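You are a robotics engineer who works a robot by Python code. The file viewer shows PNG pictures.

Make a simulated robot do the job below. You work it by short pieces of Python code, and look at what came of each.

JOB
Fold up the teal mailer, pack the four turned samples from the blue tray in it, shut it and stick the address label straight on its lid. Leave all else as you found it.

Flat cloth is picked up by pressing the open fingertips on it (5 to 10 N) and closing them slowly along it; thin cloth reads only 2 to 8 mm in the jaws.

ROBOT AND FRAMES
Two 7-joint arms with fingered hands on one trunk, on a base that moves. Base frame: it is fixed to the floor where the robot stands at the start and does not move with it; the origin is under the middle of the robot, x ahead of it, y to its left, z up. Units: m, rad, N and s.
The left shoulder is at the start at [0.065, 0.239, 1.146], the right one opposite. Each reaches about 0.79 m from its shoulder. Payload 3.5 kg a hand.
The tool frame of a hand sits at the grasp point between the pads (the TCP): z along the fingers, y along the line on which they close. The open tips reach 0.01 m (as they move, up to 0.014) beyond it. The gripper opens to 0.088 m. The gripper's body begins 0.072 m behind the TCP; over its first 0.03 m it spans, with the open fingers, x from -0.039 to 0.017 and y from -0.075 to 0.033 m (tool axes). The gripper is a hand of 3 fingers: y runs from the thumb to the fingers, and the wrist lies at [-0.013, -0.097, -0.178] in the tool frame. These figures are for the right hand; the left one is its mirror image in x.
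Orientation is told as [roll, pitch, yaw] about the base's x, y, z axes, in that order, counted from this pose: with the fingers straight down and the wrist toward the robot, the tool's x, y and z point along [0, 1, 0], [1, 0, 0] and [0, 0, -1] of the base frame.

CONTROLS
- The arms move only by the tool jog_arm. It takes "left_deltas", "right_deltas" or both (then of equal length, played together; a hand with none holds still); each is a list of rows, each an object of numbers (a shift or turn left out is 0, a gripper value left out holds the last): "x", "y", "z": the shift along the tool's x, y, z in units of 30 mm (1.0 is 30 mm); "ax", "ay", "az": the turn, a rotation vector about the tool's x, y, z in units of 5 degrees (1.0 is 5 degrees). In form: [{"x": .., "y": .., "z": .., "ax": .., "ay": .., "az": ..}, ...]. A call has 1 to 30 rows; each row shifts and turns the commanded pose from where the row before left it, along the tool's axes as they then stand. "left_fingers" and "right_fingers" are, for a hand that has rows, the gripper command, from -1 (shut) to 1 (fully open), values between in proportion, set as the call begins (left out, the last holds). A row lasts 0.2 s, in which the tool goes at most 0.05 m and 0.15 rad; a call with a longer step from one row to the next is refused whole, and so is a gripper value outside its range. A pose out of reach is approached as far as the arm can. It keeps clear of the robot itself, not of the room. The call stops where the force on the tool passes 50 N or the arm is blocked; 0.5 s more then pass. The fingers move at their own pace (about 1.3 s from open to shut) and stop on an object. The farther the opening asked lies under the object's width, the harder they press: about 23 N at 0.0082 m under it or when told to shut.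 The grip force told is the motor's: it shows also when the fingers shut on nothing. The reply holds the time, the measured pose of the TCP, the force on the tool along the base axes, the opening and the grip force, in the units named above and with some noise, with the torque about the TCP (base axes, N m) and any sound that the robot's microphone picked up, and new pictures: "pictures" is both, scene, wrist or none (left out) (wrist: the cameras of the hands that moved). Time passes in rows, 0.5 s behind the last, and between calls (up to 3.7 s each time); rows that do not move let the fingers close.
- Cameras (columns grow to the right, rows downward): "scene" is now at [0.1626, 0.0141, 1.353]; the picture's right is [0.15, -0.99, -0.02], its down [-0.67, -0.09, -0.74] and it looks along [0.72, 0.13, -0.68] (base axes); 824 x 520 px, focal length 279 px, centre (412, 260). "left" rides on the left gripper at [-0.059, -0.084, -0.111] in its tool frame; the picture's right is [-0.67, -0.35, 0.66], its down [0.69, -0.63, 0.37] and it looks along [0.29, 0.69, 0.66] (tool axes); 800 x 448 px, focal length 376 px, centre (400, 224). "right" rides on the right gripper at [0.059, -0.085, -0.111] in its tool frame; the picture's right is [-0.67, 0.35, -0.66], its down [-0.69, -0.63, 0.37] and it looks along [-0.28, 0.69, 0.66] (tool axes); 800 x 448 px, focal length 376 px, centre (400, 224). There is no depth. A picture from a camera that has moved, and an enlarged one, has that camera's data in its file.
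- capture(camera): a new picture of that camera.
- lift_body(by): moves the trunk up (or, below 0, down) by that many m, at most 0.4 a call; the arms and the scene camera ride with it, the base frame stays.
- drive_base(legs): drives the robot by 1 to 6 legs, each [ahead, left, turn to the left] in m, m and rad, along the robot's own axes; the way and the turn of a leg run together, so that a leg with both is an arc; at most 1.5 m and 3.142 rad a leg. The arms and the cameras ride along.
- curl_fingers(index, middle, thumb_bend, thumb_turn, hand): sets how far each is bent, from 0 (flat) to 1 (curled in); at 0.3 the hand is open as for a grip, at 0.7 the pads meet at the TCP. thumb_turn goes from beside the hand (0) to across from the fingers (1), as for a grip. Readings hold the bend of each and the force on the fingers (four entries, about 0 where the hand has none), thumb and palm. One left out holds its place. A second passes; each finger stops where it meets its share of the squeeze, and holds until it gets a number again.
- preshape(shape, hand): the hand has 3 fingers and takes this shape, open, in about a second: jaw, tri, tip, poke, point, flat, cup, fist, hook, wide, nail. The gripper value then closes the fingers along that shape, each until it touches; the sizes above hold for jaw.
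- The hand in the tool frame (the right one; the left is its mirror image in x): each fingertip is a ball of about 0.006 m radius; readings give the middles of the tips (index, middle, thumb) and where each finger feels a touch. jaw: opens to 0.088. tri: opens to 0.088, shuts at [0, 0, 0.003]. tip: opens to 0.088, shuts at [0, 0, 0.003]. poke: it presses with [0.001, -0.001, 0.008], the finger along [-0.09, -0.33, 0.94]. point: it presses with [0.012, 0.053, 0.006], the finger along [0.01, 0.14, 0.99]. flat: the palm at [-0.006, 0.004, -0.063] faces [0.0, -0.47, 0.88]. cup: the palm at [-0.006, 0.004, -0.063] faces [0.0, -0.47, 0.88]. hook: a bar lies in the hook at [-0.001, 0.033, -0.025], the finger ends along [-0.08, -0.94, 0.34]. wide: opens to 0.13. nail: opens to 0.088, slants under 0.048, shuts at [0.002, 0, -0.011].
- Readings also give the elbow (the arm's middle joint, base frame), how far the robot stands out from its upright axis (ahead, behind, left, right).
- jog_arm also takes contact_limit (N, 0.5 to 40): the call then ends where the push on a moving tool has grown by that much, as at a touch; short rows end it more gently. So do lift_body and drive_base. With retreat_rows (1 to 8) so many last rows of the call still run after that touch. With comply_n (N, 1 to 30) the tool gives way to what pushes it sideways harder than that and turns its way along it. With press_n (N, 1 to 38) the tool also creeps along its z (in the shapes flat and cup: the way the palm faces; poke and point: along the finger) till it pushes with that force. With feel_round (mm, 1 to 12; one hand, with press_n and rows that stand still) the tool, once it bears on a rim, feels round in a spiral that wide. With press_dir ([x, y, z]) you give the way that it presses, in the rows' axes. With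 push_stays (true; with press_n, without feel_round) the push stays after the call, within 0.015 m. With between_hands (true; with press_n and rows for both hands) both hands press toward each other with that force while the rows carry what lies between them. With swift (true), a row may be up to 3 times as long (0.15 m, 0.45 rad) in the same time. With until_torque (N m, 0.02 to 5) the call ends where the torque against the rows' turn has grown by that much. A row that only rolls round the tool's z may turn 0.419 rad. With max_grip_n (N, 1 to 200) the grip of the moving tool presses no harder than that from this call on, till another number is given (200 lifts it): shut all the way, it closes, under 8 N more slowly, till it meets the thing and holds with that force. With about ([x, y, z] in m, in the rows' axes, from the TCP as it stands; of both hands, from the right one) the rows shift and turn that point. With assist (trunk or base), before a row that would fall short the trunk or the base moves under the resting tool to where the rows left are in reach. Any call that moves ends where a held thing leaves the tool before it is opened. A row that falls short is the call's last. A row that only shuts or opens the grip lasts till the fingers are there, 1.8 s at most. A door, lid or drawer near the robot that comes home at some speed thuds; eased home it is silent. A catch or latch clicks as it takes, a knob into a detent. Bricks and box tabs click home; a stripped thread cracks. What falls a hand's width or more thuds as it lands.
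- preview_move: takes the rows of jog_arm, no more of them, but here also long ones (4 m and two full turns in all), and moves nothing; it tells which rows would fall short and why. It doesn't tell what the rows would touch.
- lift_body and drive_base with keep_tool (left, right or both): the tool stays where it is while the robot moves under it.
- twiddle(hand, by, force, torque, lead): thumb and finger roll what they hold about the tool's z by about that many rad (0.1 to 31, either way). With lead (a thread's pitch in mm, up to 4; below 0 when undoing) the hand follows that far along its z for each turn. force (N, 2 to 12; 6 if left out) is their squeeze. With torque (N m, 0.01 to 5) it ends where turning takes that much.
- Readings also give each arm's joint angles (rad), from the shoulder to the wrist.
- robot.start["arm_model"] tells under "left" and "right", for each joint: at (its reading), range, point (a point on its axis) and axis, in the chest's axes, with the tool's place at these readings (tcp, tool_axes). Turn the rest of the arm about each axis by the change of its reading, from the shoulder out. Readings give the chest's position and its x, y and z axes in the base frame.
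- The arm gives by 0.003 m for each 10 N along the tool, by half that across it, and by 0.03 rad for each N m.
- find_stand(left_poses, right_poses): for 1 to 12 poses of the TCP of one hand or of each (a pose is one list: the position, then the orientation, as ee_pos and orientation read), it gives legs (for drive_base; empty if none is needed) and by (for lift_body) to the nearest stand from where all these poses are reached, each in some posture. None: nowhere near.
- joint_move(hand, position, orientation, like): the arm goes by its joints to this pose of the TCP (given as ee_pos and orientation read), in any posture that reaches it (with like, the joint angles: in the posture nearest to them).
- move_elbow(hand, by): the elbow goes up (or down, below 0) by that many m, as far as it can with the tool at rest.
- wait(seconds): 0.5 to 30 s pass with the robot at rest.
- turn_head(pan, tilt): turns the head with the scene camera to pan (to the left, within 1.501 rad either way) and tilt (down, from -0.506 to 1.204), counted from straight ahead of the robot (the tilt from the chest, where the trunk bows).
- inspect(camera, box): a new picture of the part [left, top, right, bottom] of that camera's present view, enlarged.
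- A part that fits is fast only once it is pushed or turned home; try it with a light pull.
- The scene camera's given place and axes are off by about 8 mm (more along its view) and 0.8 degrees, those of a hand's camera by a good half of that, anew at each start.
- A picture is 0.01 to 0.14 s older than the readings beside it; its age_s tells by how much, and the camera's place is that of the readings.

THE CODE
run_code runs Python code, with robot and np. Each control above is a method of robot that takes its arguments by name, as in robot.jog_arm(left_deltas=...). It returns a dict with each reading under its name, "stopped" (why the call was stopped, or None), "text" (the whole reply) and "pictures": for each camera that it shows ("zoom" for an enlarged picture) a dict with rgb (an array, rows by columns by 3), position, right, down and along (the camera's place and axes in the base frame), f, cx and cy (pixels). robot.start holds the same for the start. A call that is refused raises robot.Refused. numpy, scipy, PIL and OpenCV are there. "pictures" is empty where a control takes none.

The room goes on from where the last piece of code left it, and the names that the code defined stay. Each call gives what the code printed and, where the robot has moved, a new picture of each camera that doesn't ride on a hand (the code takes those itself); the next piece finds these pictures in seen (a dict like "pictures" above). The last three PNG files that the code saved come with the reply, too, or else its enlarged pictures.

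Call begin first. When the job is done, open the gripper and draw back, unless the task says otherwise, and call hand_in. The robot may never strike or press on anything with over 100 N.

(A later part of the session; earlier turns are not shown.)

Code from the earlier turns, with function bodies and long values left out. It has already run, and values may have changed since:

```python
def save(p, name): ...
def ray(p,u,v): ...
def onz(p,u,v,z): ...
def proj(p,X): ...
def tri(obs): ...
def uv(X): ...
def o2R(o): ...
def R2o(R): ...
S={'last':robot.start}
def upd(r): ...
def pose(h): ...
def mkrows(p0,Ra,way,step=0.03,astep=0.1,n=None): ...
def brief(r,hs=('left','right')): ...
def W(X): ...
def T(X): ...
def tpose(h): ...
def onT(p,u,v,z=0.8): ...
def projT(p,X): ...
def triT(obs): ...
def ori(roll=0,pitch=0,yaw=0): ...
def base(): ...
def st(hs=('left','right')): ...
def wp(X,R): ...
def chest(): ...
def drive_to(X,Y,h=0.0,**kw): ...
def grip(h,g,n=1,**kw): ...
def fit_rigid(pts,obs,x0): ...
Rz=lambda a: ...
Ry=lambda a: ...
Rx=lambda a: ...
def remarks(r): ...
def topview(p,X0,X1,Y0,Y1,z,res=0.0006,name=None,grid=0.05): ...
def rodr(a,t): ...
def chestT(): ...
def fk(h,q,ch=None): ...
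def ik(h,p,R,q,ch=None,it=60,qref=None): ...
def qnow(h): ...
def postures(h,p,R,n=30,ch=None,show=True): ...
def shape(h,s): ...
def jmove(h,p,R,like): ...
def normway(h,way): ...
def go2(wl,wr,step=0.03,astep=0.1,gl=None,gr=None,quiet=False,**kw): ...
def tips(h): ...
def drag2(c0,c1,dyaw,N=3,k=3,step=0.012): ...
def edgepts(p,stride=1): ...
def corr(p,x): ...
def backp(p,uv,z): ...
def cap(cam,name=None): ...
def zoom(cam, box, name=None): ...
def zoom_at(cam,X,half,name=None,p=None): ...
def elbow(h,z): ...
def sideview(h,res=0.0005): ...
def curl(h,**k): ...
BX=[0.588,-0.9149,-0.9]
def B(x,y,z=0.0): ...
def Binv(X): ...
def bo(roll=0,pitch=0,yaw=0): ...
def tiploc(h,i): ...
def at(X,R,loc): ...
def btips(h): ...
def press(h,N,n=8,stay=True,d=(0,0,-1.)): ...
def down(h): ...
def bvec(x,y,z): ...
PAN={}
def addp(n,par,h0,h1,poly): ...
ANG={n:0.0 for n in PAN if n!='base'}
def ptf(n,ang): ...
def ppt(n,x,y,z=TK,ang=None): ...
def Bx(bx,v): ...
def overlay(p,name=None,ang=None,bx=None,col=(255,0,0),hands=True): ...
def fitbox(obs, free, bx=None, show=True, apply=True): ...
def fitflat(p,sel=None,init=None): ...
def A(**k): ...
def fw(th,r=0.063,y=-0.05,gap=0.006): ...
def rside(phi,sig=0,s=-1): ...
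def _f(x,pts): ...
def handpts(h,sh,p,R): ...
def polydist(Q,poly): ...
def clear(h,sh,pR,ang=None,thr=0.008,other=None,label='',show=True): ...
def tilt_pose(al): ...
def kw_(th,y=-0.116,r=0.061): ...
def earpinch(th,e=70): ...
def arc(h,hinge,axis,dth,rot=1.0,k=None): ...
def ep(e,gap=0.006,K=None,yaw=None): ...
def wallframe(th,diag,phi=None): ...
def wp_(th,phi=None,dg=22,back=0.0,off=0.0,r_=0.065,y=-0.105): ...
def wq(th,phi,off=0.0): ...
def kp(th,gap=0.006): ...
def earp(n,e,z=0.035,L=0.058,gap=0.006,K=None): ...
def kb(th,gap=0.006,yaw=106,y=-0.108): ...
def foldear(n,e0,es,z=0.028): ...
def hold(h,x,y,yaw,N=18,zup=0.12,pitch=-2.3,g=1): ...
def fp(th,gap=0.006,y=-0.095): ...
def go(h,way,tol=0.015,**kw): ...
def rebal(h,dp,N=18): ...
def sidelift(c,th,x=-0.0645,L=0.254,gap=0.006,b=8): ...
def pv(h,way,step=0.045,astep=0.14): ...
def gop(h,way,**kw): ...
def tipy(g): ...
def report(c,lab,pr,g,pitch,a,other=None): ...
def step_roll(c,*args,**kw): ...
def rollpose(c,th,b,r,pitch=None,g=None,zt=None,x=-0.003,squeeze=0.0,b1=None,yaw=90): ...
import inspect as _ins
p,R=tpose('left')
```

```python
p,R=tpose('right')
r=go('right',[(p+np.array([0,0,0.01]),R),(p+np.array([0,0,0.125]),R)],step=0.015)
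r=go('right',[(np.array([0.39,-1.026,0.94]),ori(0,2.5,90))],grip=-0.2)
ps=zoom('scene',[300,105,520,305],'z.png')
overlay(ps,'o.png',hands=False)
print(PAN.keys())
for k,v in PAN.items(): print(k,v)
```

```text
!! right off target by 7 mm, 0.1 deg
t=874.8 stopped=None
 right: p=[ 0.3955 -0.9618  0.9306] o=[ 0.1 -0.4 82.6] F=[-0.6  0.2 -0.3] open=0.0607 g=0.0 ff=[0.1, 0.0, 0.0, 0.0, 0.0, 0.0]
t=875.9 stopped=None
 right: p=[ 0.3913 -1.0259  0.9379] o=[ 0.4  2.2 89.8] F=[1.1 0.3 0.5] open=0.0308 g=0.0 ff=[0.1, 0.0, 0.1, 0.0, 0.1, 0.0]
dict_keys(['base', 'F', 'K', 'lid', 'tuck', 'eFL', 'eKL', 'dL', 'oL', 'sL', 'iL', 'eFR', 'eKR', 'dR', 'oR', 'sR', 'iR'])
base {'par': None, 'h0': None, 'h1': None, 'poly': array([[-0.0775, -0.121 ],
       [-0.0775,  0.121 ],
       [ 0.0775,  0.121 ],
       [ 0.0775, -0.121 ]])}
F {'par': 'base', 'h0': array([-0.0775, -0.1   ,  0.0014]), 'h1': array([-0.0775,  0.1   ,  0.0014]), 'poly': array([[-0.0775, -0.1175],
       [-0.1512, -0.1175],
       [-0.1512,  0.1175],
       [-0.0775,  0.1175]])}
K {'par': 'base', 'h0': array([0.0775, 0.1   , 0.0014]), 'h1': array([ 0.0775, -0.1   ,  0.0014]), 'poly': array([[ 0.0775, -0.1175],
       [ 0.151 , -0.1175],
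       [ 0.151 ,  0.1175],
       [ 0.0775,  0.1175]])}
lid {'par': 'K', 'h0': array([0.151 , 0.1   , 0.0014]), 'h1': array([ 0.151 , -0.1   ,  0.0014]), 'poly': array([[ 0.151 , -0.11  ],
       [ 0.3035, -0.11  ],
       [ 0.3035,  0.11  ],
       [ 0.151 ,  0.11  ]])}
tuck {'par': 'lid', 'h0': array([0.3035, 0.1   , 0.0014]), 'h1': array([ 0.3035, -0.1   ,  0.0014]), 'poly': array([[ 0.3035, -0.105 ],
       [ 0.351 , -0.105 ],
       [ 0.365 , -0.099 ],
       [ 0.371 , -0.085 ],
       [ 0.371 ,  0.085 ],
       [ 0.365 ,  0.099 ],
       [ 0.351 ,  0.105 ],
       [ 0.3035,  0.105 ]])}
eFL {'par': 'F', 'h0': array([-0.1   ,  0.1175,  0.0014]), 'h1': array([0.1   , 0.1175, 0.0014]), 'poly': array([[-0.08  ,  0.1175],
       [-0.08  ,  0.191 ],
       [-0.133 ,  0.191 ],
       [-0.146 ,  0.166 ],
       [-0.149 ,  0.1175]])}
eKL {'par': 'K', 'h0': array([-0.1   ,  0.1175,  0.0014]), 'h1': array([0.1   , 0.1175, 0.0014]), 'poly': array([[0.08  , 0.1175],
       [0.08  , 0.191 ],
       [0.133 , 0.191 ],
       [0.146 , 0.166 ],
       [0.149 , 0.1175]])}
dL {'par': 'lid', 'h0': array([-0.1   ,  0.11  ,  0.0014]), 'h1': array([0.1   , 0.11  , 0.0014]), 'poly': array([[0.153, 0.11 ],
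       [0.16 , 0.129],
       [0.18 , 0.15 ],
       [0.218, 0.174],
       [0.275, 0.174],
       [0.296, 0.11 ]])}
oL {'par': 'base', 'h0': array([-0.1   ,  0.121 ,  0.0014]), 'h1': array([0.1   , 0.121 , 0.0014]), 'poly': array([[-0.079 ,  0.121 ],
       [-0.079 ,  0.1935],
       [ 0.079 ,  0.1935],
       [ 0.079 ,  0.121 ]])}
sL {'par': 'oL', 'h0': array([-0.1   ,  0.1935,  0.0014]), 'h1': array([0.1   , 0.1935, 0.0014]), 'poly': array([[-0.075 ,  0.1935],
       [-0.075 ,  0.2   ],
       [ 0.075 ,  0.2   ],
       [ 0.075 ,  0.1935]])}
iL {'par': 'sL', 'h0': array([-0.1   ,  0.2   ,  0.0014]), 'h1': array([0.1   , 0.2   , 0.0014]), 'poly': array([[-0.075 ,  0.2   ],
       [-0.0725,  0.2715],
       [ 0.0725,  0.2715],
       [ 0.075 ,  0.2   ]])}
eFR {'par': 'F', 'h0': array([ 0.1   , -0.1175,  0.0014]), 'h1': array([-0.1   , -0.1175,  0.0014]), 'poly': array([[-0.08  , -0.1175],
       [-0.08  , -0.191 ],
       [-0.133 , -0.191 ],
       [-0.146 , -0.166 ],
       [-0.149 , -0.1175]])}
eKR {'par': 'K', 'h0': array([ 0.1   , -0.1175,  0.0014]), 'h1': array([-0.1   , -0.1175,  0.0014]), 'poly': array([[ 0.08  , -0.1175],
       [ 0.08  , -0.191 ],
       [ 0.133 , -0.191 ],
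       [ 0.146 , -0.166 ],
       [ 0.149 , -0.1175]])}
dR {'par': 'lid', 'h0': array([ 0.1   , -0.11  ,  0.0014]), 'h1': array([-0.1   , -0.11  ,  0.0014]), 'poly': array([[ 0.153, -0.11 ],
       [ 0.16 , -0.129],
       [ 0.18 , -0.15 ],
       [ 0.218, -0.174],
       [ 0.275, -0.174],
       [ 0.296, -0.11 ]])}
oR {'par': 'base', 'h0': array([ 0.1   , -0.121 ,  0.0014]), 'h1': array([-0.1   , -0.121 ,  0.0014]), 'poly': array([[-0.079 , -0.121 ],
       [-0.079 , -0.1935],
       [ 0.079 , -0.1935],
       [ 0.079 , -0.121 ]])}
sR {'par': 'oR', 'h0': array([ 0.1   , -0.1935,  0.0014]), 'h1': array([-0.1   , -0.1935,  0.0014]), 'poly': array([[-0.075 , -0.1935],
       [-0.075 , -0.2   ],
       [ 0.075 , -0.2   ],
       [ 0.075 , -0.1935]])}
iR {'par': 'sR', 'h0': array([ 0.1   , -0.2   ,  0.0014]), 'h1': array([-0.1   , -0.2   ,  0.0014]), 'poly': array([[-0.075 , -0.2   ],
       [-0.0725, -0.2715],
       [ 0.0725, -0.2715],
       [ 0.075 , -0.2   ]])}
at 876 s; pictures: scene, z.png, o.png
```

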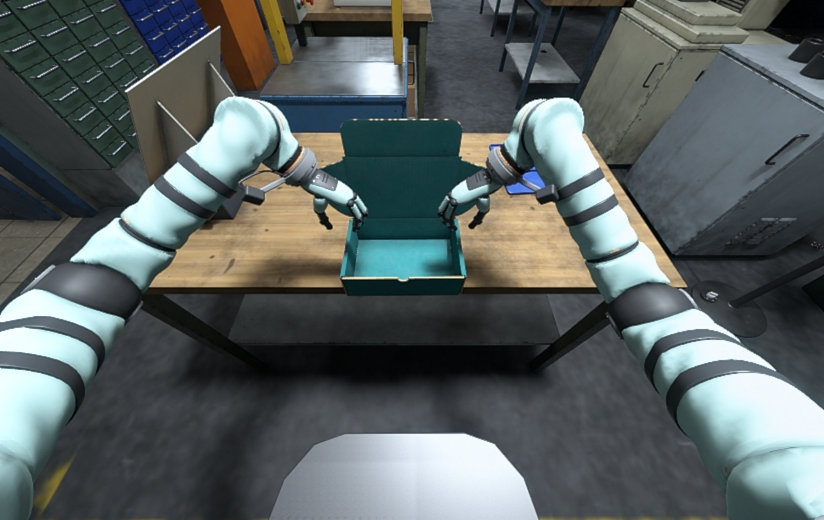

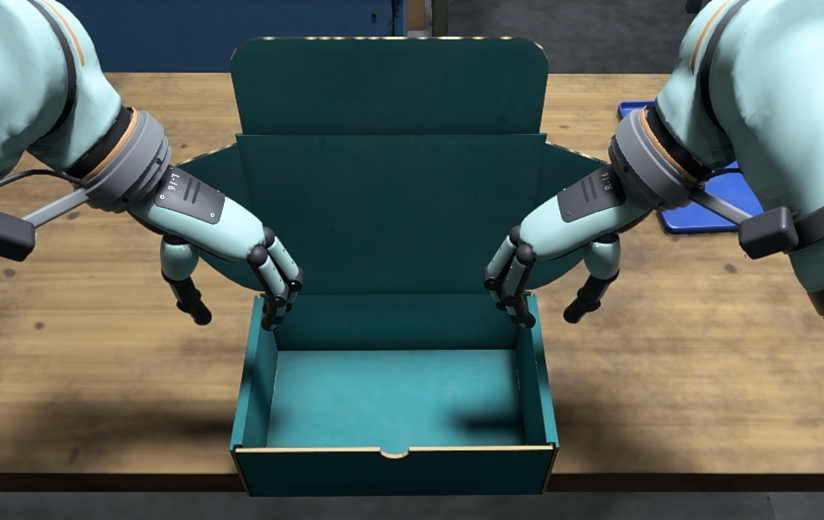

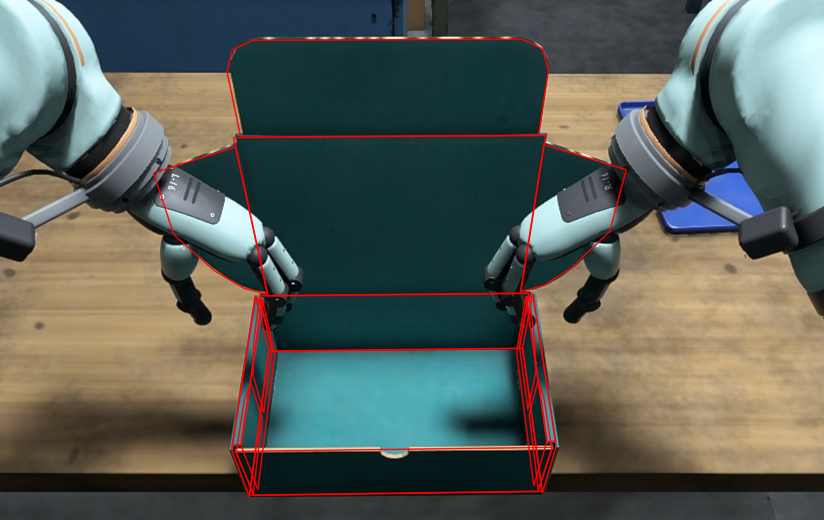

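```python
RL=bo(0,2.5,-90); RR=bo(0,2.5,90)
pl=B(0.0,0.1160,0.048); pr=B(0.0,-0.1160,0.048)
up=np.array([0,0,0.08])
r=go2([(pl+up,RL)],[(pr+up,RR)],quiet=True)
r=go2([(pl,RL)],[(pr,RR)],step=0.01,contact_limit=4)
r=go2([(pl,RL)],[(pr,RR)],gl=-1,gr=-1,max_grip_n=10)
r=go2([(pl,RL)],[(pr,RR)])
print(btips('left'),btips('right'))
```

```text
t=880.9 stopped=None
 left: p=[ 0.3919 -0.7947  0.8507] o=[  0.2   2.4 -89.2] F=[ 0.2 -0.5 -0.8] open=0.0347 g=0.0 ff=[0.0, 0.0, 0.0, 0.0, 0.1, 0.0]
 right: p=[ 0.3972 -1.0273  0.85  ] o=[-0.3  2.3 90.8] F=[-0.3 -0.3 -0.1] open=0.0358 g=0.1 ff=[0.0, 0.1, 0.1, 0.0, 0.0, 0.1]
t=881.6 stopped=None
 left: p=[ 0.3938 -0.7932  0.8484] o=[  0.1   2.3 -89.7] F=[-0.4 -0.3 -0.3] open=0.0221 g=0.0 ff=[0.0, 0.0, 0.0, 0.0, 0.0, 0.0]
 right: p=[ 0.3973 -1.0257  0.8501] o=[ 0.4  2.5 90.2] F=[-0.8 -0.5  0.4] open=0.0238 g=0.1 ff=[0.1, 0.0, 0.0, 0.1, 0.0, 0.1]
t=882.3 stopped=None
 left: p=[ 0.3939 -0.7946  0.8489] o=[  0.3   2.6 -89.1] F=[-0.6 -1.3 -0.6] open=0.0012 g=6.7 ff=[1.8, 0.9, 0.1, 0.0, 1.6, 0.0]
 right: p=[ 0.396  -1.0258  0.8466] o=[-0.2  2.5 90.9] F=[0.3 0.7 1. ] open=0.0036 g=6.2 ff=[1.7, 1.4, 0.1, 0.0, 1.6, 0.1]
[[-0.005   0.1083  0.0427]
 [ 0.01    0.1088  0.0435]
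 [ 0.0003  0.129   0.0456]] [[-0.0061 -0.1091  0.0406]
 [ 0.0085 -0.1096  0.0411]
 [-0.0002 -0.128   0.0429]]
at 882 s; pictures: scene
```

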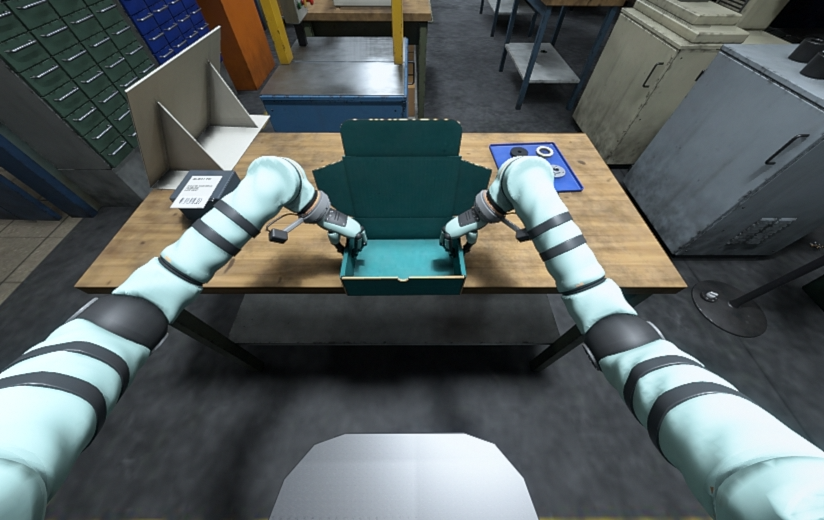

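```python
r=go2([(pl,RL)],[(pr,RR)],quiet=True)
u=np.array([0,0,0.004])
r=go2([(pl+u,RL)],[(pr+u,RR)],step=0.004)
b0=base(); print(b0)
r=robot.drive_base(legs=[[0.12,0,0]]); upd(r); st(); print(base())
pl2,RL2=tpose('left'); pr2,RR2=tpose('right')
pl2[2]=pl[2]; pr2[2]=pr[2]
r=go2([(pl2,RL2)],[(pr2,RR2)],step=0.004)
r=go2([(pl2,RL2)],[(pr2,RR2)],gl=-0.2,gr=-0.2,max_grip_n=200)
r=go2([(pl2,RL2)],[(pr2,RR2)])
```

```text
t=884.4 stopped=None
 left: p=[ 0.3942 -0.794   0.8529] o=[  0.    2.4 -89.2] F=[-0.5 -0.1 -0.6] open=0.0038 g=9.4 ff=[5.7, 4.5, 0.0, 0.1, 10.3, 0.0]
 right: p=[ 0.3958 -1.0256  0.8525] o=[-0.1  2.3 90.3] F=[-0.1 -0.4  0.9] open=0.0059 g=9.9 ff=[6.3, 2.9, 0.0, 0.0, 9.5, 0.1]
[-0.1287 -0.9173  0.006 ]
t=886.3 stopped=None
 left: p=[ 0.5133 -0.7941  0.8534] o=[  0.    2.4 -89.2] F=[ 0.2 -1.4 -0.1] open=0.0038 g=9.7 ff=[5.8, 4.5, 0.0, 0.0, 10.2, 0.0]
 right: p=[ 0.515  -1.0264  0.8539] o=[-0.1  2.3 90.4] F=[-0.9 -0.4 -0.8] open=0.0059 g=10.2 ff=[6.2, 2.9, 0.0, 0.0, 9.2, 0.0]
[-0.0102 -0.917   0.002 ]
t=887.0 stopped=None
 left: p=[ 0.512  -0.7944  0.8484] o=[  0.    2.4 -89.2] F=[-0.3  1.1 -0.1] open=0.0041 g=10.0 ff=[5.0, 4.3, 0.1, 0.0, 10.2, 0.0]
 right: p=[ 0.5159 -1.0261  0.8492] o=[-0.1  2.3 90.4] F=[ 0.3 -0.9 -0.4] open=0.0059 g=9.6 ff=[5.6, 2.9, 0.0, 0.0, 9.5, 0.0]
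t=887.7 stopped=None
 left: p=[ 0.5138 -0.7946  0.8492] o=[  0.    2.4 -89.2] F=[-0.3  0.3 -0.9] open=0.006 g=0.1 ff=[0.1, 0.1, 0.1, 0.0, 0.3, 0.0]
 right: p=[ 0.5152 -1.0261  0.8479] o=[-0.1  2.3 90.3] F=[-0.3  0.1  0.3] open=0.0077 g=0.0 ff=[0.3, 0.0, 0.0, 0.0, 0.1, 0.1]
t=888.4 stopped=None
 left: p=[ 0.5138 -0.7945  0.8491] o=[  0.    2.4 -89.2] F=[-0.6  0.3 -0.6] open=0.0313 g=0.0 ff=[0.1, 0.0, 0.0, 0.0, 0.0, 0.0]
 right: p=[ 0.514  -1.0258  0.8481] o=[-0.1  2.3 90.3] F=[-0.1 -0.2 -1. ] open=0.0333 g=0.0 ff=[0.0, 0.0, 0.1, 0.0, 0.0, 0.0]
at 888 s; pictures: scene
```

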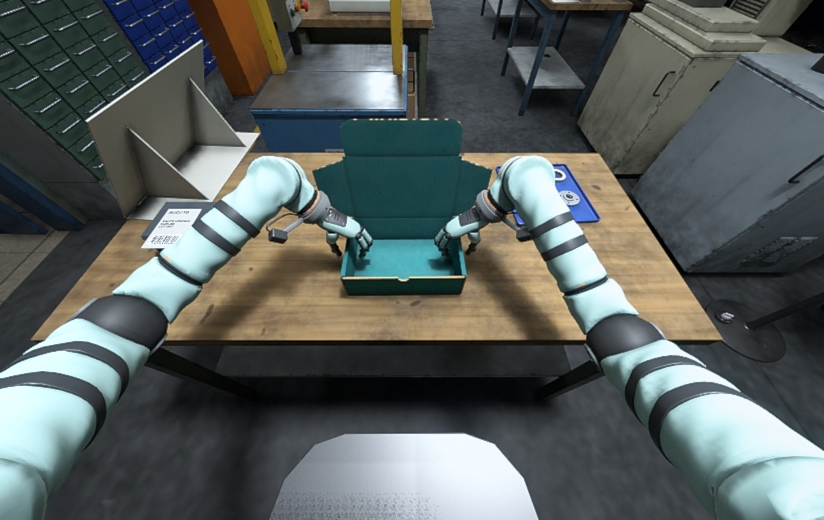

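```python
BX[0]+=0.119
u=np.array([0,0,0.10])
r=go2([(pl2+u,RL2)],[(pr2+u,RR2)],step=0.02,quiet=True)
r=go2([(np.array([0.42,-0.62,0.98]),ori(0,0,-45))],[(np.array([0.47,-1.15,0.98]),ori(0,0,20))])
print(qnow('left'),qnow('right'),chest())
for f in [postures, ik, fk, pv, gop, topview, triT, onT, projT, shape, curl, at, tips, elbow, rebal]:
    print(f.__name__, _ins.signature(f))
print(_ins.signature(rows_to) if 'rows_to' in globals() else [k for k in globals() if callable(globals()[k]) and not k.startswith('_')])
```

```text
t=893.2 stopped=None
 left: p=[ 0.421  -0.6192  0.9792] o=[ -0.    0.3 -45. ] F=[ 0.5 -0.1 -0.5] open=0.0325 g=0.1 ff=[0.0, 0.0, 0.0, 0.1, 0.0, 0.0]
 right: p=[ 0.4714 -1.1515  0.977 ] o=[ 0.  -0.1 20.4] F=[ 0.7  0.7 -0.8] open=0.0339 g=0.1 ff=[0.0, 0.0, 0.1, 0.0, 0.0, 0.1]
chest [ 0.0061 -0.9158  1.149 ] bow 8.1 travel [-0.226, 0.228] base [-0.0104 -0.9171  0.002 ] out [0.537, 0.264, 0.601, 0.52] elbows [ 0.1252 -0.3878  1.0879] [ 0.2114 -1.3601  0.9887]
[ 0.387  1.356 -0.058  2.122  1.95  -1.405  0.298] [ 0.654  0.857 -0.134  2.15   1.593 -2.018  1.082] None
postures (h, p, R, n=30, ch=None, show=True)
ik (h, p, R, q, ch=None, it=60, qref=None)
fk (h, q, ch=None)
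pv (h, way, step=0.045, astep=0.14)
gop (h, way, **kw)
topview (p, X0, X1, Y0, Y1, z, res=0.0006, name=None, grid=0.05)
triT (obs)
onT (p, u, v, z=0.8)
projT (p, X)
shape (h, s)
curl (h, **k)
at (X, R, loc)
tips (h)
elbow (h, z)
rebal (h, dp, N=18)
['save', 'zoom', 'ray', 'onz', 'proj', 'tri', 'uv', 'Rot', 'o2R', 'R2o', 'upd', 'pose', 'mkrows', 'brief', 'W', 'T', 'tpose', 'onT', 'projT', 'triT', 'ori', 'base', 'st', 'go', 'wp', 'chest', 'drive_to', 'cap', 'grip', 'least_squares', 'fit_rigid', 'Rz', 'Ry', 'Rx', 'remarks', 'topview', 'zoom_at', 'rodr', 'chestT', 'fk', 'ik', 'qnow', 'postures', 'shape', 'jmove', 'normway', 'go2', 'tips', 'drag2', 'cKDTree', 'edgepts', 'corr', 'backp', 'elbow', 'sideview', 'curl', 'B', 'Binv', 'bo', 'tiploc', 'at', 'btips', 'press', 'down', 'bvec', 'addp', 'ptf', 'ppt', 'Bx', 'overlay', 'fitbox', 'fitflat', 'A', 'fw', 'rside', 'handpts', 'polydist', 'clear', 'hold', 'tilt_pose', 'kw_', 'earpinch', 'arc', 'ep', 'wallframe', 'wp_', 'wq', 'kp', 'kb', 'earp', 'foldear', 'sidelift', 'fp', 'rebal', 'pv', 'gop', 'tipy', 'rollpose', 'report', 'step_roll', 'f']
at 893 s; pictures: scene
```

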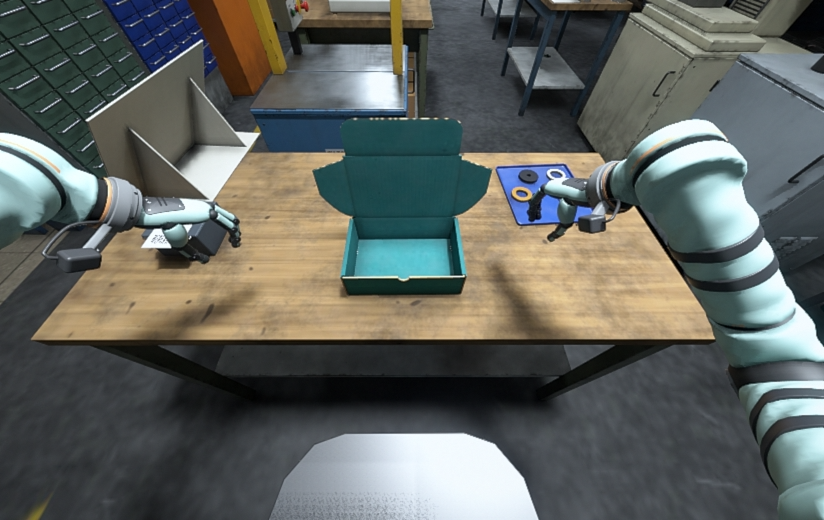

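```python
r=go('right',[(np.array([0.45,-1.02,1.0]),ori(0,0,30))],quiet=True)
r=drive_to(0.09,-1.05,0.0)
chest()
r=robot.turn_head(pan=-0.35,tilt=0.6); upd(r)
pt=zoom_at('scene',np.array([0.77,-1.30,0.805]),0.17,'z.png')
topview(pt,0.62,0.92,-1.45,-1.15,0.812,0.0004,'t.png')
```

```text
drive None [ 0.0909 -1.0455  0.003 ]
chest [ 0.1068 -1.047   1.1495] bow 8.1 travel [-0.227, 0.228] base [ 0.0909 -1.0455  0.003 ] out [0.515, 0.264, 0.601, 0.456] elbows [ 0.2269 -0.5223  1.0891] [ 0.3887 -1.4299  1.0147]
at 898 s; pictures: scene, z.png, t.png
```

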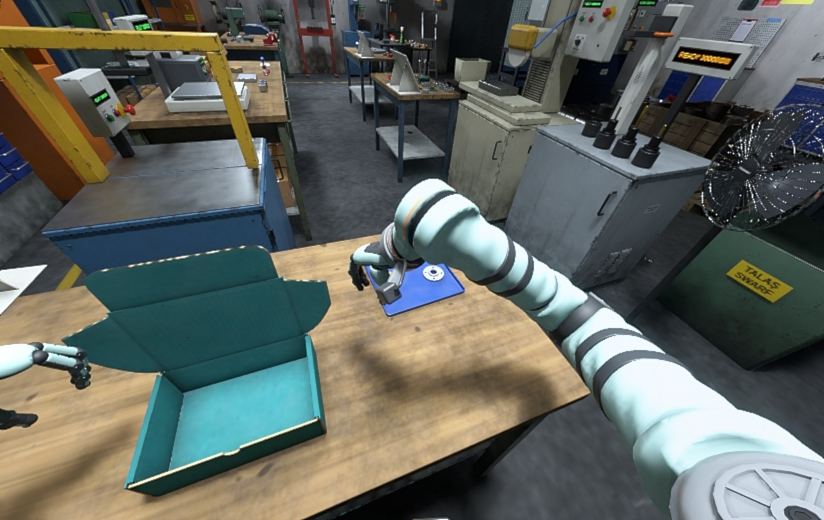

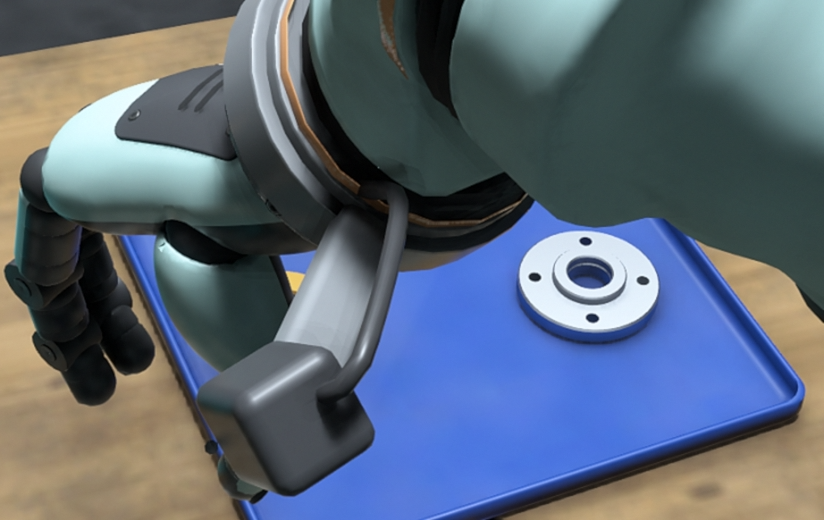

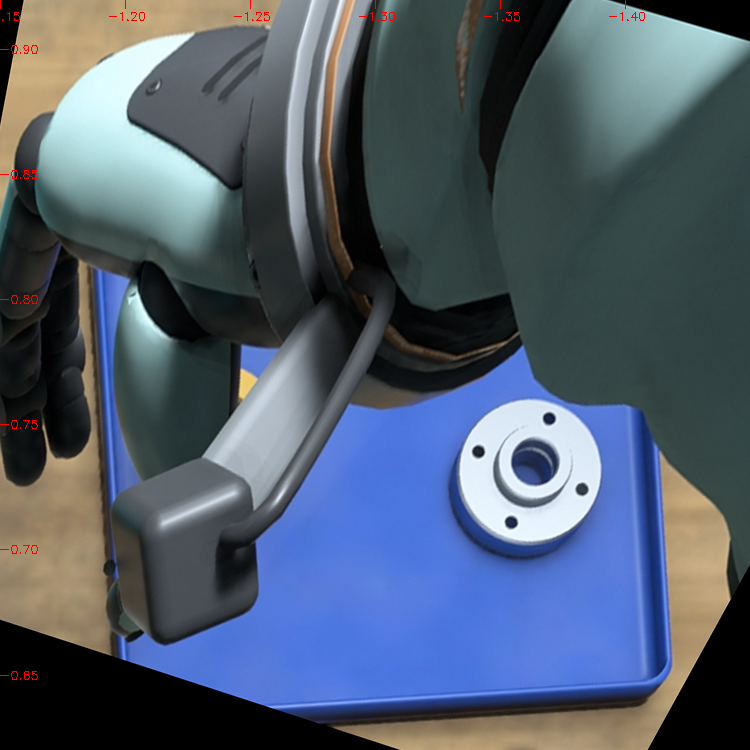

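```python
r=gop('right',[(np.array([0.55,-1.30,0.96]),ori(0,0,0))],grip=1)
w1=cap('right','r.png')
r=gop('right',[(np.array([0.50,-1.42,0.90]),ori(0,0,0))])
w2=cap('right')
pt=zoom_at('scene',np.array([0.77,-1.30,0.805]),0.15,'z.png')
topview(pt,0.62,0.92,-1.45,-1.15,0.812,0.0004,'t.png')
```

```text
t=900.1 stopped=None
 right: p=[ 0.5493 -1.3021  0.9593] o=[ 0.1 -0.1  0.3] F=[ 0.1 -0.5 -0.3] open=0.088 g=0.1 ff=[0.0, 0.0, 0.1, 0.0, 0.0, 0.0]
t=902.1 stopped=None
 right: p=[ 0.4997 -1.4188  0.8999] o=[-0.  -0.1 -0.1] F=[ 0.5 -0.1 -0.2] open=0.088 g=0.0 ff=[0.0, 0.0, 0.1, 0.1, 0.0, 0.1]
at 902 s; pictures: scene, r.png, z.png, t.png
```

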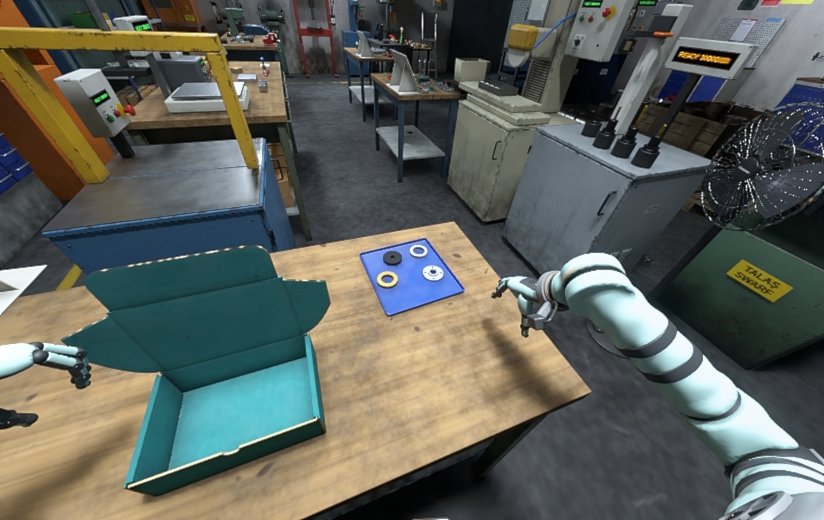

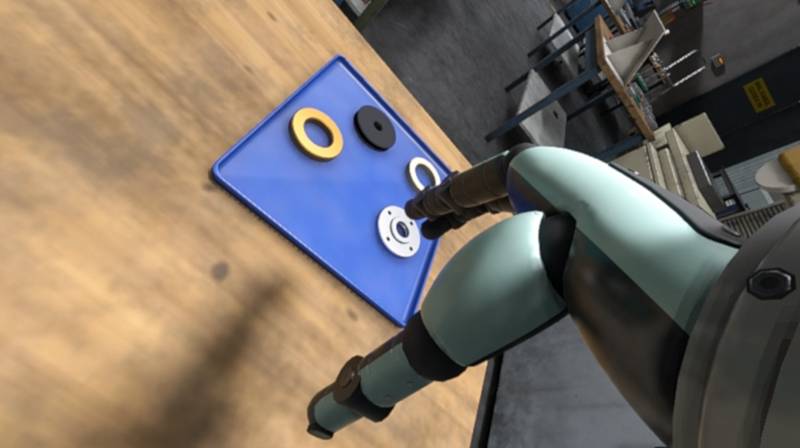

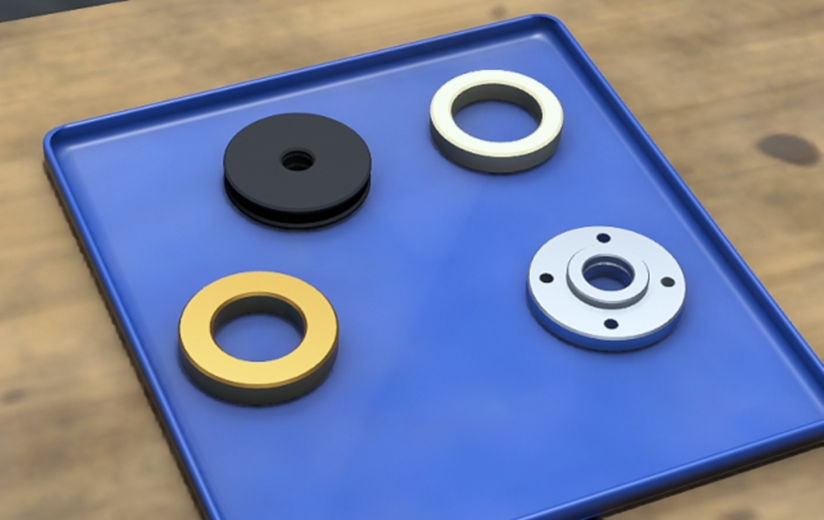

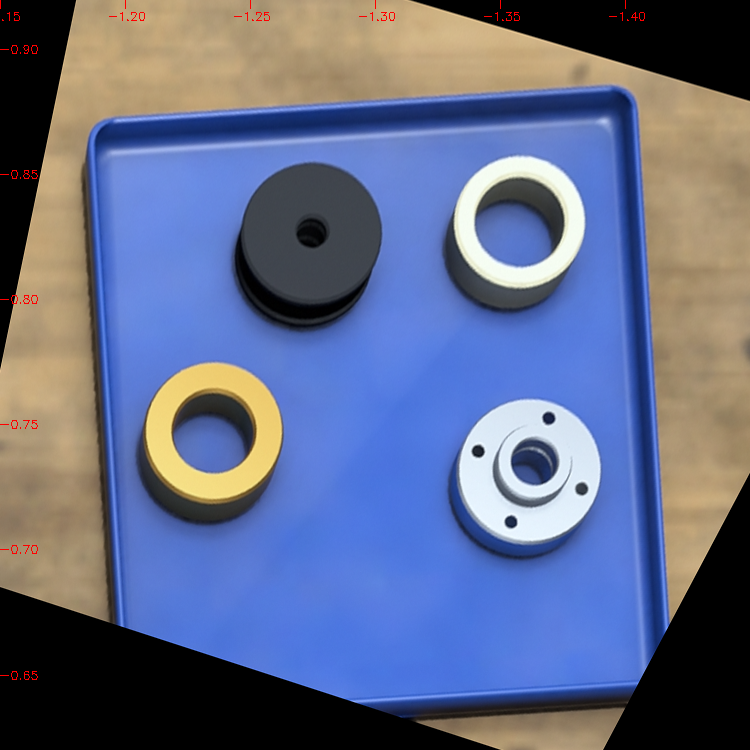

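```python
obs={'brass':((259,328),(318,133)),'black':((297,160),(378,126)),'white':((497,111),(425,176)),'flange':((607,281),(400,231))}
for k,(a,b) in obs.items():
    print(k,triT([(pt,*a),(w1,*b)]), onT(pt,*a,0.812), onT(w1,*b,0.812))
# heights: front edge top and bottom in scene zoom
for k,(top,bot) in {'brass':((262,388),(262,405)),'black':((297,212),(297,229)),'white':((497,154),(497,172)),'flange':((607,339),(607,352))}.items():
    a=onT(pt,*top,0.812)
    # find z where bottom ray has same horizontal range
    best=min(np.arange(0.79,0.812,0.0002),key=lambda z:np.linalg.norm(onT(pt,*bot,z)[:2]-a[:2]))
    print(k,'h',0.812-best)
topview(w1,0.62,0.92,-1.45,-1.15,0.812,0.0004,'t.png')
for X,Y in [(0.746,-1.235),(0.826,-1.274),(0.831,-1.358),(0.731,-1.361)]:
    pv('right',[(np.array([X,Y,0.88]),ori(0,0,0)),(np.array([X,Y,0.81]),ori(0,0,0))])
```

```text
brass (array([ 0.7458, -1.2351,  0.8127]), [array([-0.1,  0.9]), array([ 0.3, -0.1])]) [ 0.7468 -1.2355  0.812 ] [ 0.7461 -1.235   0.812 ]
black (array([ 0.8262, -1.2745,  0.8134]), [array([ 0.5, -1. ]), array([-0.4,  0. ])]) [ 0.8273 -1.2746  0.812 ] [ 0.8288 -1.275   0.812 ]
white (array([ 0.8332, -1.3588,  0.8108]), [array([-0.2,  0.2]), array([0.1, 0. ])]) [ 0.832  -1.3583  0.812 ] [ 0.8314 -1.3581  0.812 ]
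flange (array([ 0.741 , -1.3672,  0.8019]), [array([ 0.7, -0.8]), array([-0.4, -0. ])]) [ 0.7316 -1.3617  0.812 ] [ 0.7309 -1.363   0.812 ]
brass h 0.008600000000001495
black h 0.008600000000001495
white h 0.00920000000000143
flange h 0.006400000000001738
PREVIEW right right hand would fall short: row 10 (row 10: the arm is stretched; short by 0.035 m and 0.0 rad; the last pose is in reach with the trunk moved by -0.1 m; with assist the robot looks for a place from which the rows are in reach)
right fingertips at the last pose, as now bent (base frame): [[1.589, -0.291, 0.807], [1.599, -0.301, 0.805], [1.524, -0.367, 0.809]]
at 902 s; pictures: scene, t.png
```

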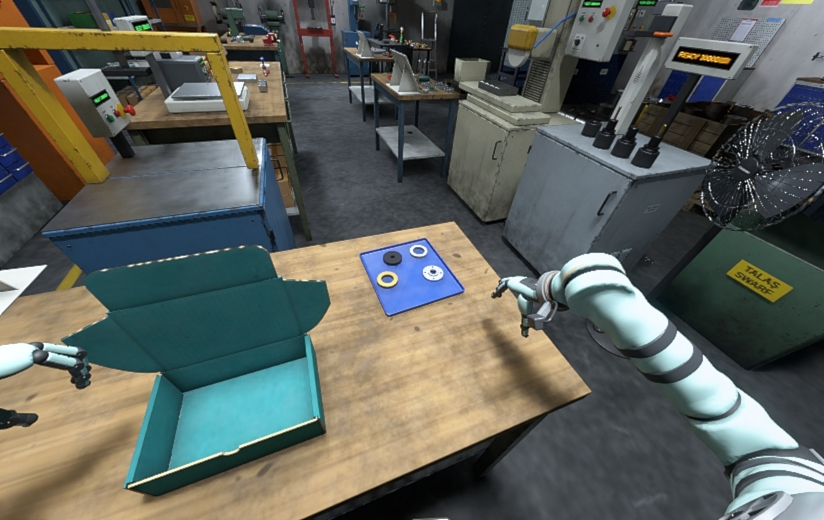

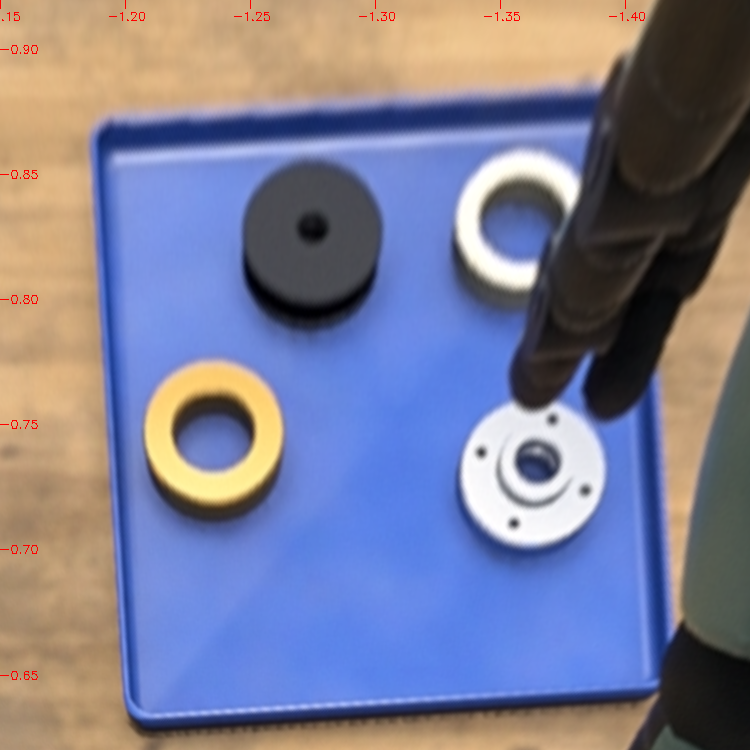

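```python
r=robot.turn_head(pan=0.25,tilt=0.85); upd(r)
pb=zoom_at('scene',B(0,0,0.13),0.2,'z.png')
overlay(pb,'o.png',hands=False)
for (x,y) in [(0.03,0.05),(-0.03,0.05),(0.03,-0.05),(-0.03,-0.05)]:
    for yaw in (45,60,75,90):
        print(x,y,yaw,end=' ')
        clear('right',0.55,(B(x,y,0.013),bo(0,0,yaw)),ANG,thr=0.012)
```

```text
0.03 0.05 45  right base/idx1:10 base/idx2:2 base/mid2:1 base/thb2:3 K/mid0:-1 K/mid1:-1 K/mid2:2 lid/mid0:8 lid/palm:11 table/idx2:5 table/mid2:4 table/thb2:6
0.03 0.05 60  right base/idx1:10 base/idx2:2 base/mid2:1 base/thb2:3 K/mid0:7 K/mid1:7 K/mid2:10 table/idx2:5 table/mid2:4 table/thb2:6
0.03 0.05 75  right base/idx1:10 base/idx2:2 base/mid2:1 base/thb2:3 lid/wrist:12 table/idx2:5 table/mid2:4 table/thb2:6
0.03 0.05 90  right base/idx1:10 base/idx2:2 base/mid2:1 base/thb2:3 lid/flange:8 lid/wrist:-10 tuck/wrist:4 eKL/mid0:11 eKL/mid1:11 iL/mid0:8 iL/mid1:8 iL/mid2:11 table/idx2:5 table/mid2:4 table/thb2:6
-0.03 0.05 45  right base/idx1:10 base/idx2:2 base/mid2:1 base/thb2:3 F/thb0:11 F/thb1:12 table/idx2:5 table/mid2:4 table/thb2:6
-0.03 0.05 60  right base/idx1:10 base/idx2:2 base/mid2:1 base/thb2:3 table/idx2:5 table/mid2:4 table/thb2:6
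-0.03 0.05 75  right base/idx1:10 base/idx2:2 base/mid2:1 base/thb2:3 table/idx2:5 table/mid2:4 table/thb2:6
-0.03 0.05 90  right base/idx1:10 base/idx2:2 base/mid2:1 base/thb2:3 eFL/mid0:11 eFL/mid1:11 iL/mid0:8 iL/mid1:8 iL/mid2:11 table/idx2:5 table/mid2:4 table/thb2:6
0.03 -0.05 45  right base/idx1:10 base/idx2:2 base/mid2:1 base/thb2:3 K/mid0:-1 K/mid1:-1 K/mid2:2 lid/mid0:8 lid/palm:11 table/idx2:5 table/mid2:4 table/thb2:6
0.03 -0.05 60  right base/idx1:10 base/idx2:2 base/mid2:1 base/thb2:3 K/mid0:7 K/mid1:7 K/mid2:10 table/idx2:5 table/mid2:4 table/thb2:6
0.03 -0.05 75  right base/idx1:10 base/idx2:2 base/mid2:1 base/thb2:3 dR/wrist:12 table/idx2:5 table/mid2:4 table/thb2:6
0.03 -0.05 90  right base/idx1:10 base/idx2:2 base/mid2:1 base/thb2:3 lid/flange:8 lid/wrist:-3 dR/flange:8 dR/wrist:-10 table/idx2:5 table/mid2:4 table/thb2:6
-0.03 -0.05 45  right base/idx1:10 base/idx2:2 base/mid2:1 base/thb2:3 F/thb0:11 F/thb1:12 table/idx2:5 table/mid2:4 table/thb2:6
-0.03 -0.05 60  right base/idx1:10 base/idx2:2 base/mid2:1 base/thb2:3 table/idx2:5 table/mid2:4 table/thb2:6
-0.03 -0.05 75  right base/idx1:10 base/idx2:2 base/mid2:1 base/thb2:3 table/idx2:5 table/mid2:4 table/thb2:6
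-0.03 -0.05 90  right base/idx1:10 base/idx2:2 base/mid2:1 base/thb2:3 table/idx2:5 table/mid2:4 table/thb2:6
at 903 s; pictures: scene, z.png, o.png
```

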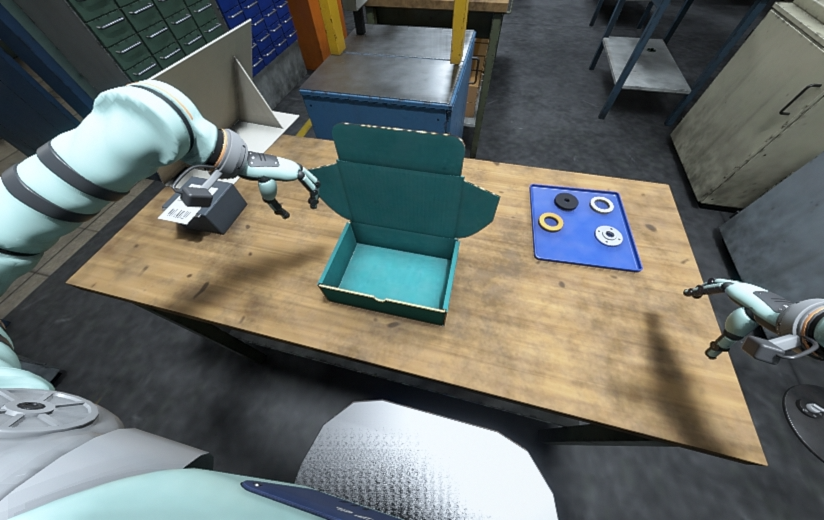

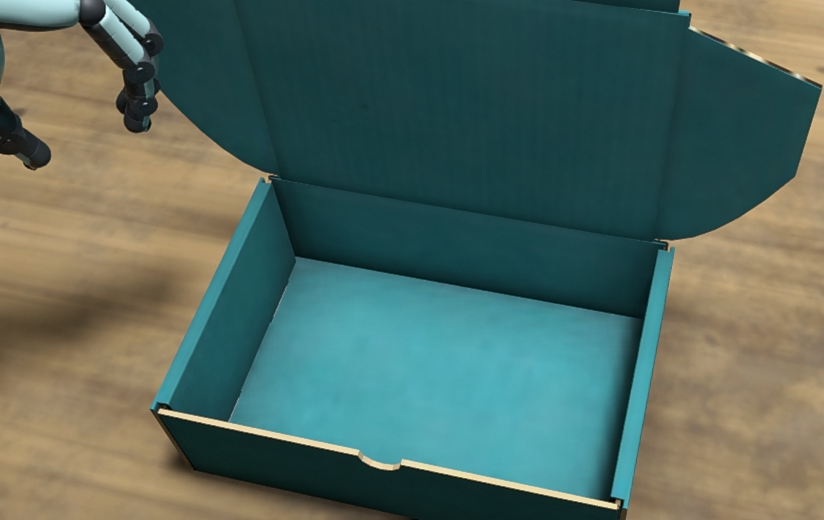

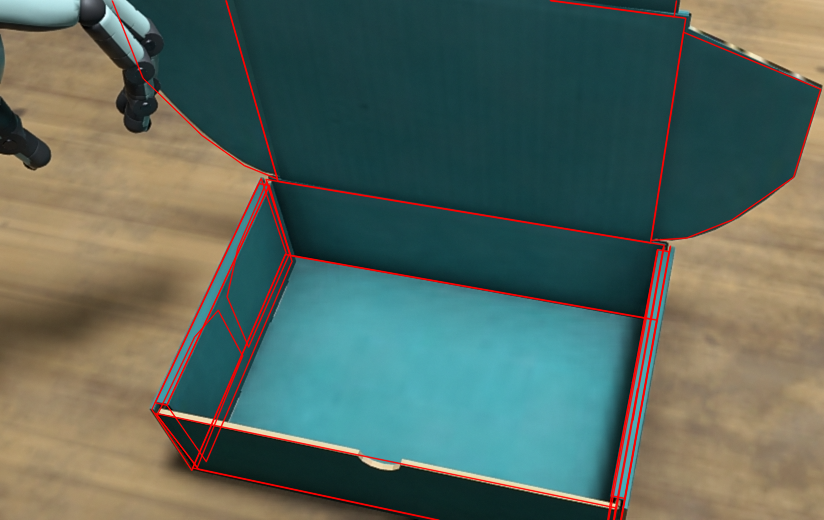

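```python
r=gop('left',[(np.array([0.45,-0.66,1.0]),ori(0,0,-45))],quiet=True)
r=robot.turn_head(pan=0.0,tilt=0.8); upd(r)
SM={'brass':(0.746,-1.235,0),'black':(0.8265,-1.2745,50),'white':(0.832,-1.3583,40),'flange':(0.7315,-1.362,0)}
def pick_down(k,g=0.68):
    X,Y,yaw=SM[k]; R=ori(0,-1,yaw)
    gop('right',[(np.array([X,Y,0.90]),R),(np.array([X,Y,0.83]),R)],grip=g,quiet=True)
    r=go('right',[(np.array([X,Y,0.808]),R)],step=0.003,contact_limit=3)
    print(tips('right'))
    return r
r=pick_down('brass')
p=cap('right','r.png')
```

```text
>> stopped in row 7 (right hand): the force on the tool changed by as much as was asked; the commanded pose now lies on the row's line, as far along as the tool got
t=911.7 stopped=stopped in row 7 (right hand): the force on the tool changed by as much as was asked; the commanded pose now lies on the row's line, as far along as the tool got
 right: p=[ 0.7461 -1.2342  0.8129] o=[ 0.1 -1.2 -0.3] F=[0.6 0.1 1.7] open=0.074 g=0.1 ff=[0.1, 0.1, 0.0, 0.0, 1.3, 0.0]
[[ 0.7899 -1.2298  0.8112]
 [ 0.7895 -1.2434  0.8106]
 [ 0.7041 -1.2336  0.8087]]
at 912 s; pictures: scene, r.png
```

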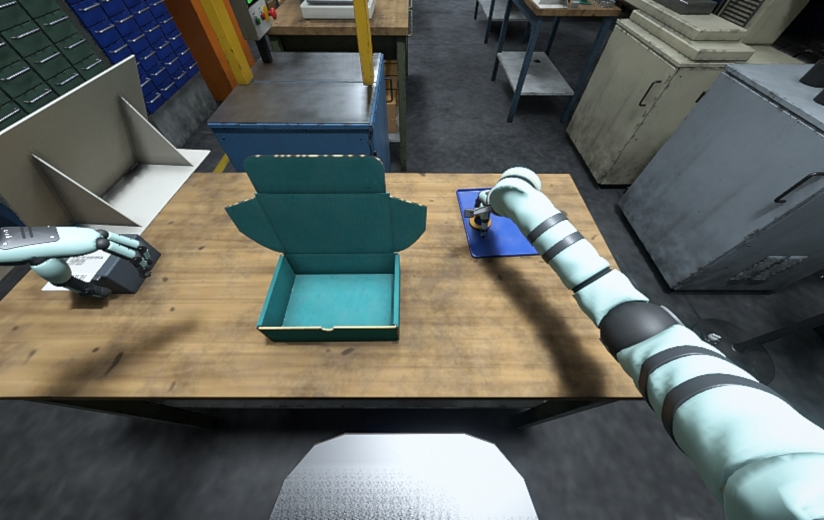

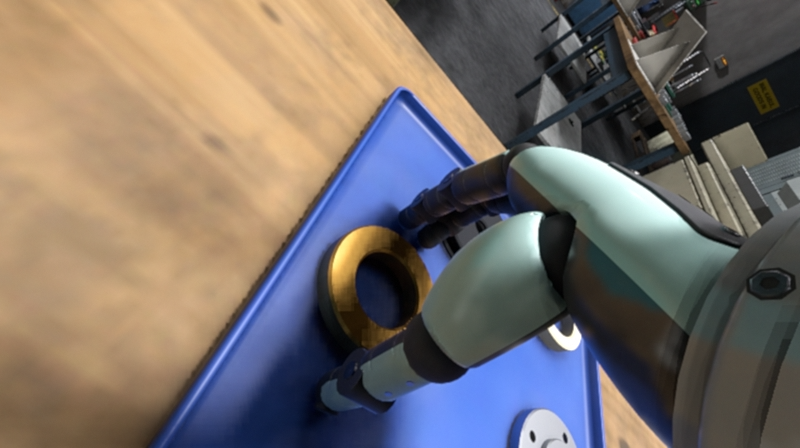

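```python
def pick_close(k,z=0.8127,pitch=0.2,N=14):
    X,Y,yaw=SM[k]; R=ori(0,pitch,yaw)
    go('right',[(np.array([X,Y,z]),R)],quiet=True)
    r=robot.jog_arm(right_deltas=[{}]*6,right_fingers=-1,max_grip_n=N); upd(r); st('right'); print(tips('right'))
    r=go('right',[(np.array([X,Y,z+0.016]),R)],step=0.004)
    r=go('right',[(np.array([X,Y,z+0.05]),R)],step=0.012,quiet=True)
    r=robot.wait(seconds=0.6); upd(r); st('right')
    return r
r=pick_close('brass')
p=cap('right','r.png')
```

```text
Traceback (most recent call last):
  File "code128", line 4, in pick_close
    r=robot.jog_arm(right_deltas=[{}]*6,right_fingers=-1,max_grip_n=N); upd(r); st('right'); print(tips('right'))
                                                                                ~~^^^^^^^^^
  File "code11", line 20, in st
    p,R=tpose(h)
        ~~~~~^^^
  File "code11", line 9, in tpose
    p,R=pose(h); return T(p), RT.T@R
        ~~~~^^^
  File "code7", line 11, in pose
    r=S['last']; return np.array(r[h+'_ee_pos']), o2R(r[h+'_orientation'])
                                 ~^^^^^^^^^^^^^
KeyError: 'r_ee_pos'
at 915 s; pictures: scene
```

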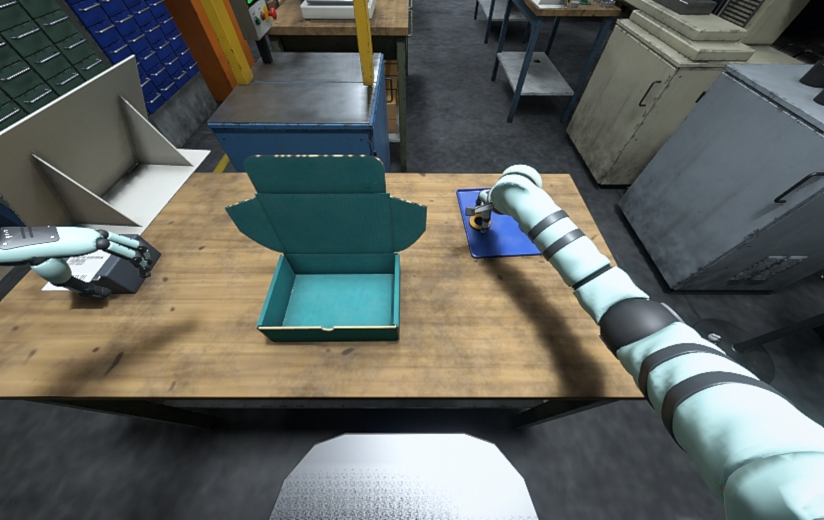

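```python
st(['right']); print(tips('right'))
def pick_lift(k,z=0.8127,pitch=0.2):
    X,Y,yaw=SM[k]; R=ori(0,pitch,yaw)
    r=go('right',[(np.array([X,Y,z+0.016]),R)],step=0.004)
    r=go('right',[(np.array([X,Y,z+0.05]),R)],step=0.012,quiet=True)
    r=robot.wait(seconds=0.6); upd(r); st(['right'])
def pick_close(k,z=0.8127,pitch=0.2,N=14):
    X,Y,yaw=SM[k]; R=ori(0,pitch,yaw)
    go('right',[(np.array([X,Y,z]),R)],quiet=True)
    r=robot.jog_arm(right_deltas=[{}]*6,right_fingers=-1,max_grip_n=N); upd(r); st(['right']); print(tips('right'))
pick_lift('brass')
p=cap('right','r.png')
```

```text
t=914.7 stopped=None
 right: p=[ 0.7458 -1.2356  0.8132] o=[0.  0.1 0.2] F=[1.5 0.6 3.2] open=0.0503 g=13.9 ff=[9.8, 6.0, 0.1, 0.0, 12.2, 0.0]
[[ 0.7757 -1.2302  0.8095]
 [ 0.7735 -1.244   0.8102]
 [ 0.7124 -1.2357  0.8108]]
t=915.8 stopped=None
 right: p=[ 0.747  -1.2346  0.829 ] o=[0.1 0.2 0.2] F=[ 0.6  0.1 -1.2] open=0.0499 g=14.5 ff=[8.0, 4.7, 0.1, 0.0, 12.6, 0.0]
t=917.4 stopped=None
 right: p=[ 0.7444 -1.2353  0.8606] o=[-0.1  0.3 -0.3] F=[-0.6 -0.3 -1.8] open=0.0499 g=13.8 ff=[7.9, 4.7, 0.1, 0.0, 12.5, 0.0]
at 917 s; pictures: scene, r.png
```

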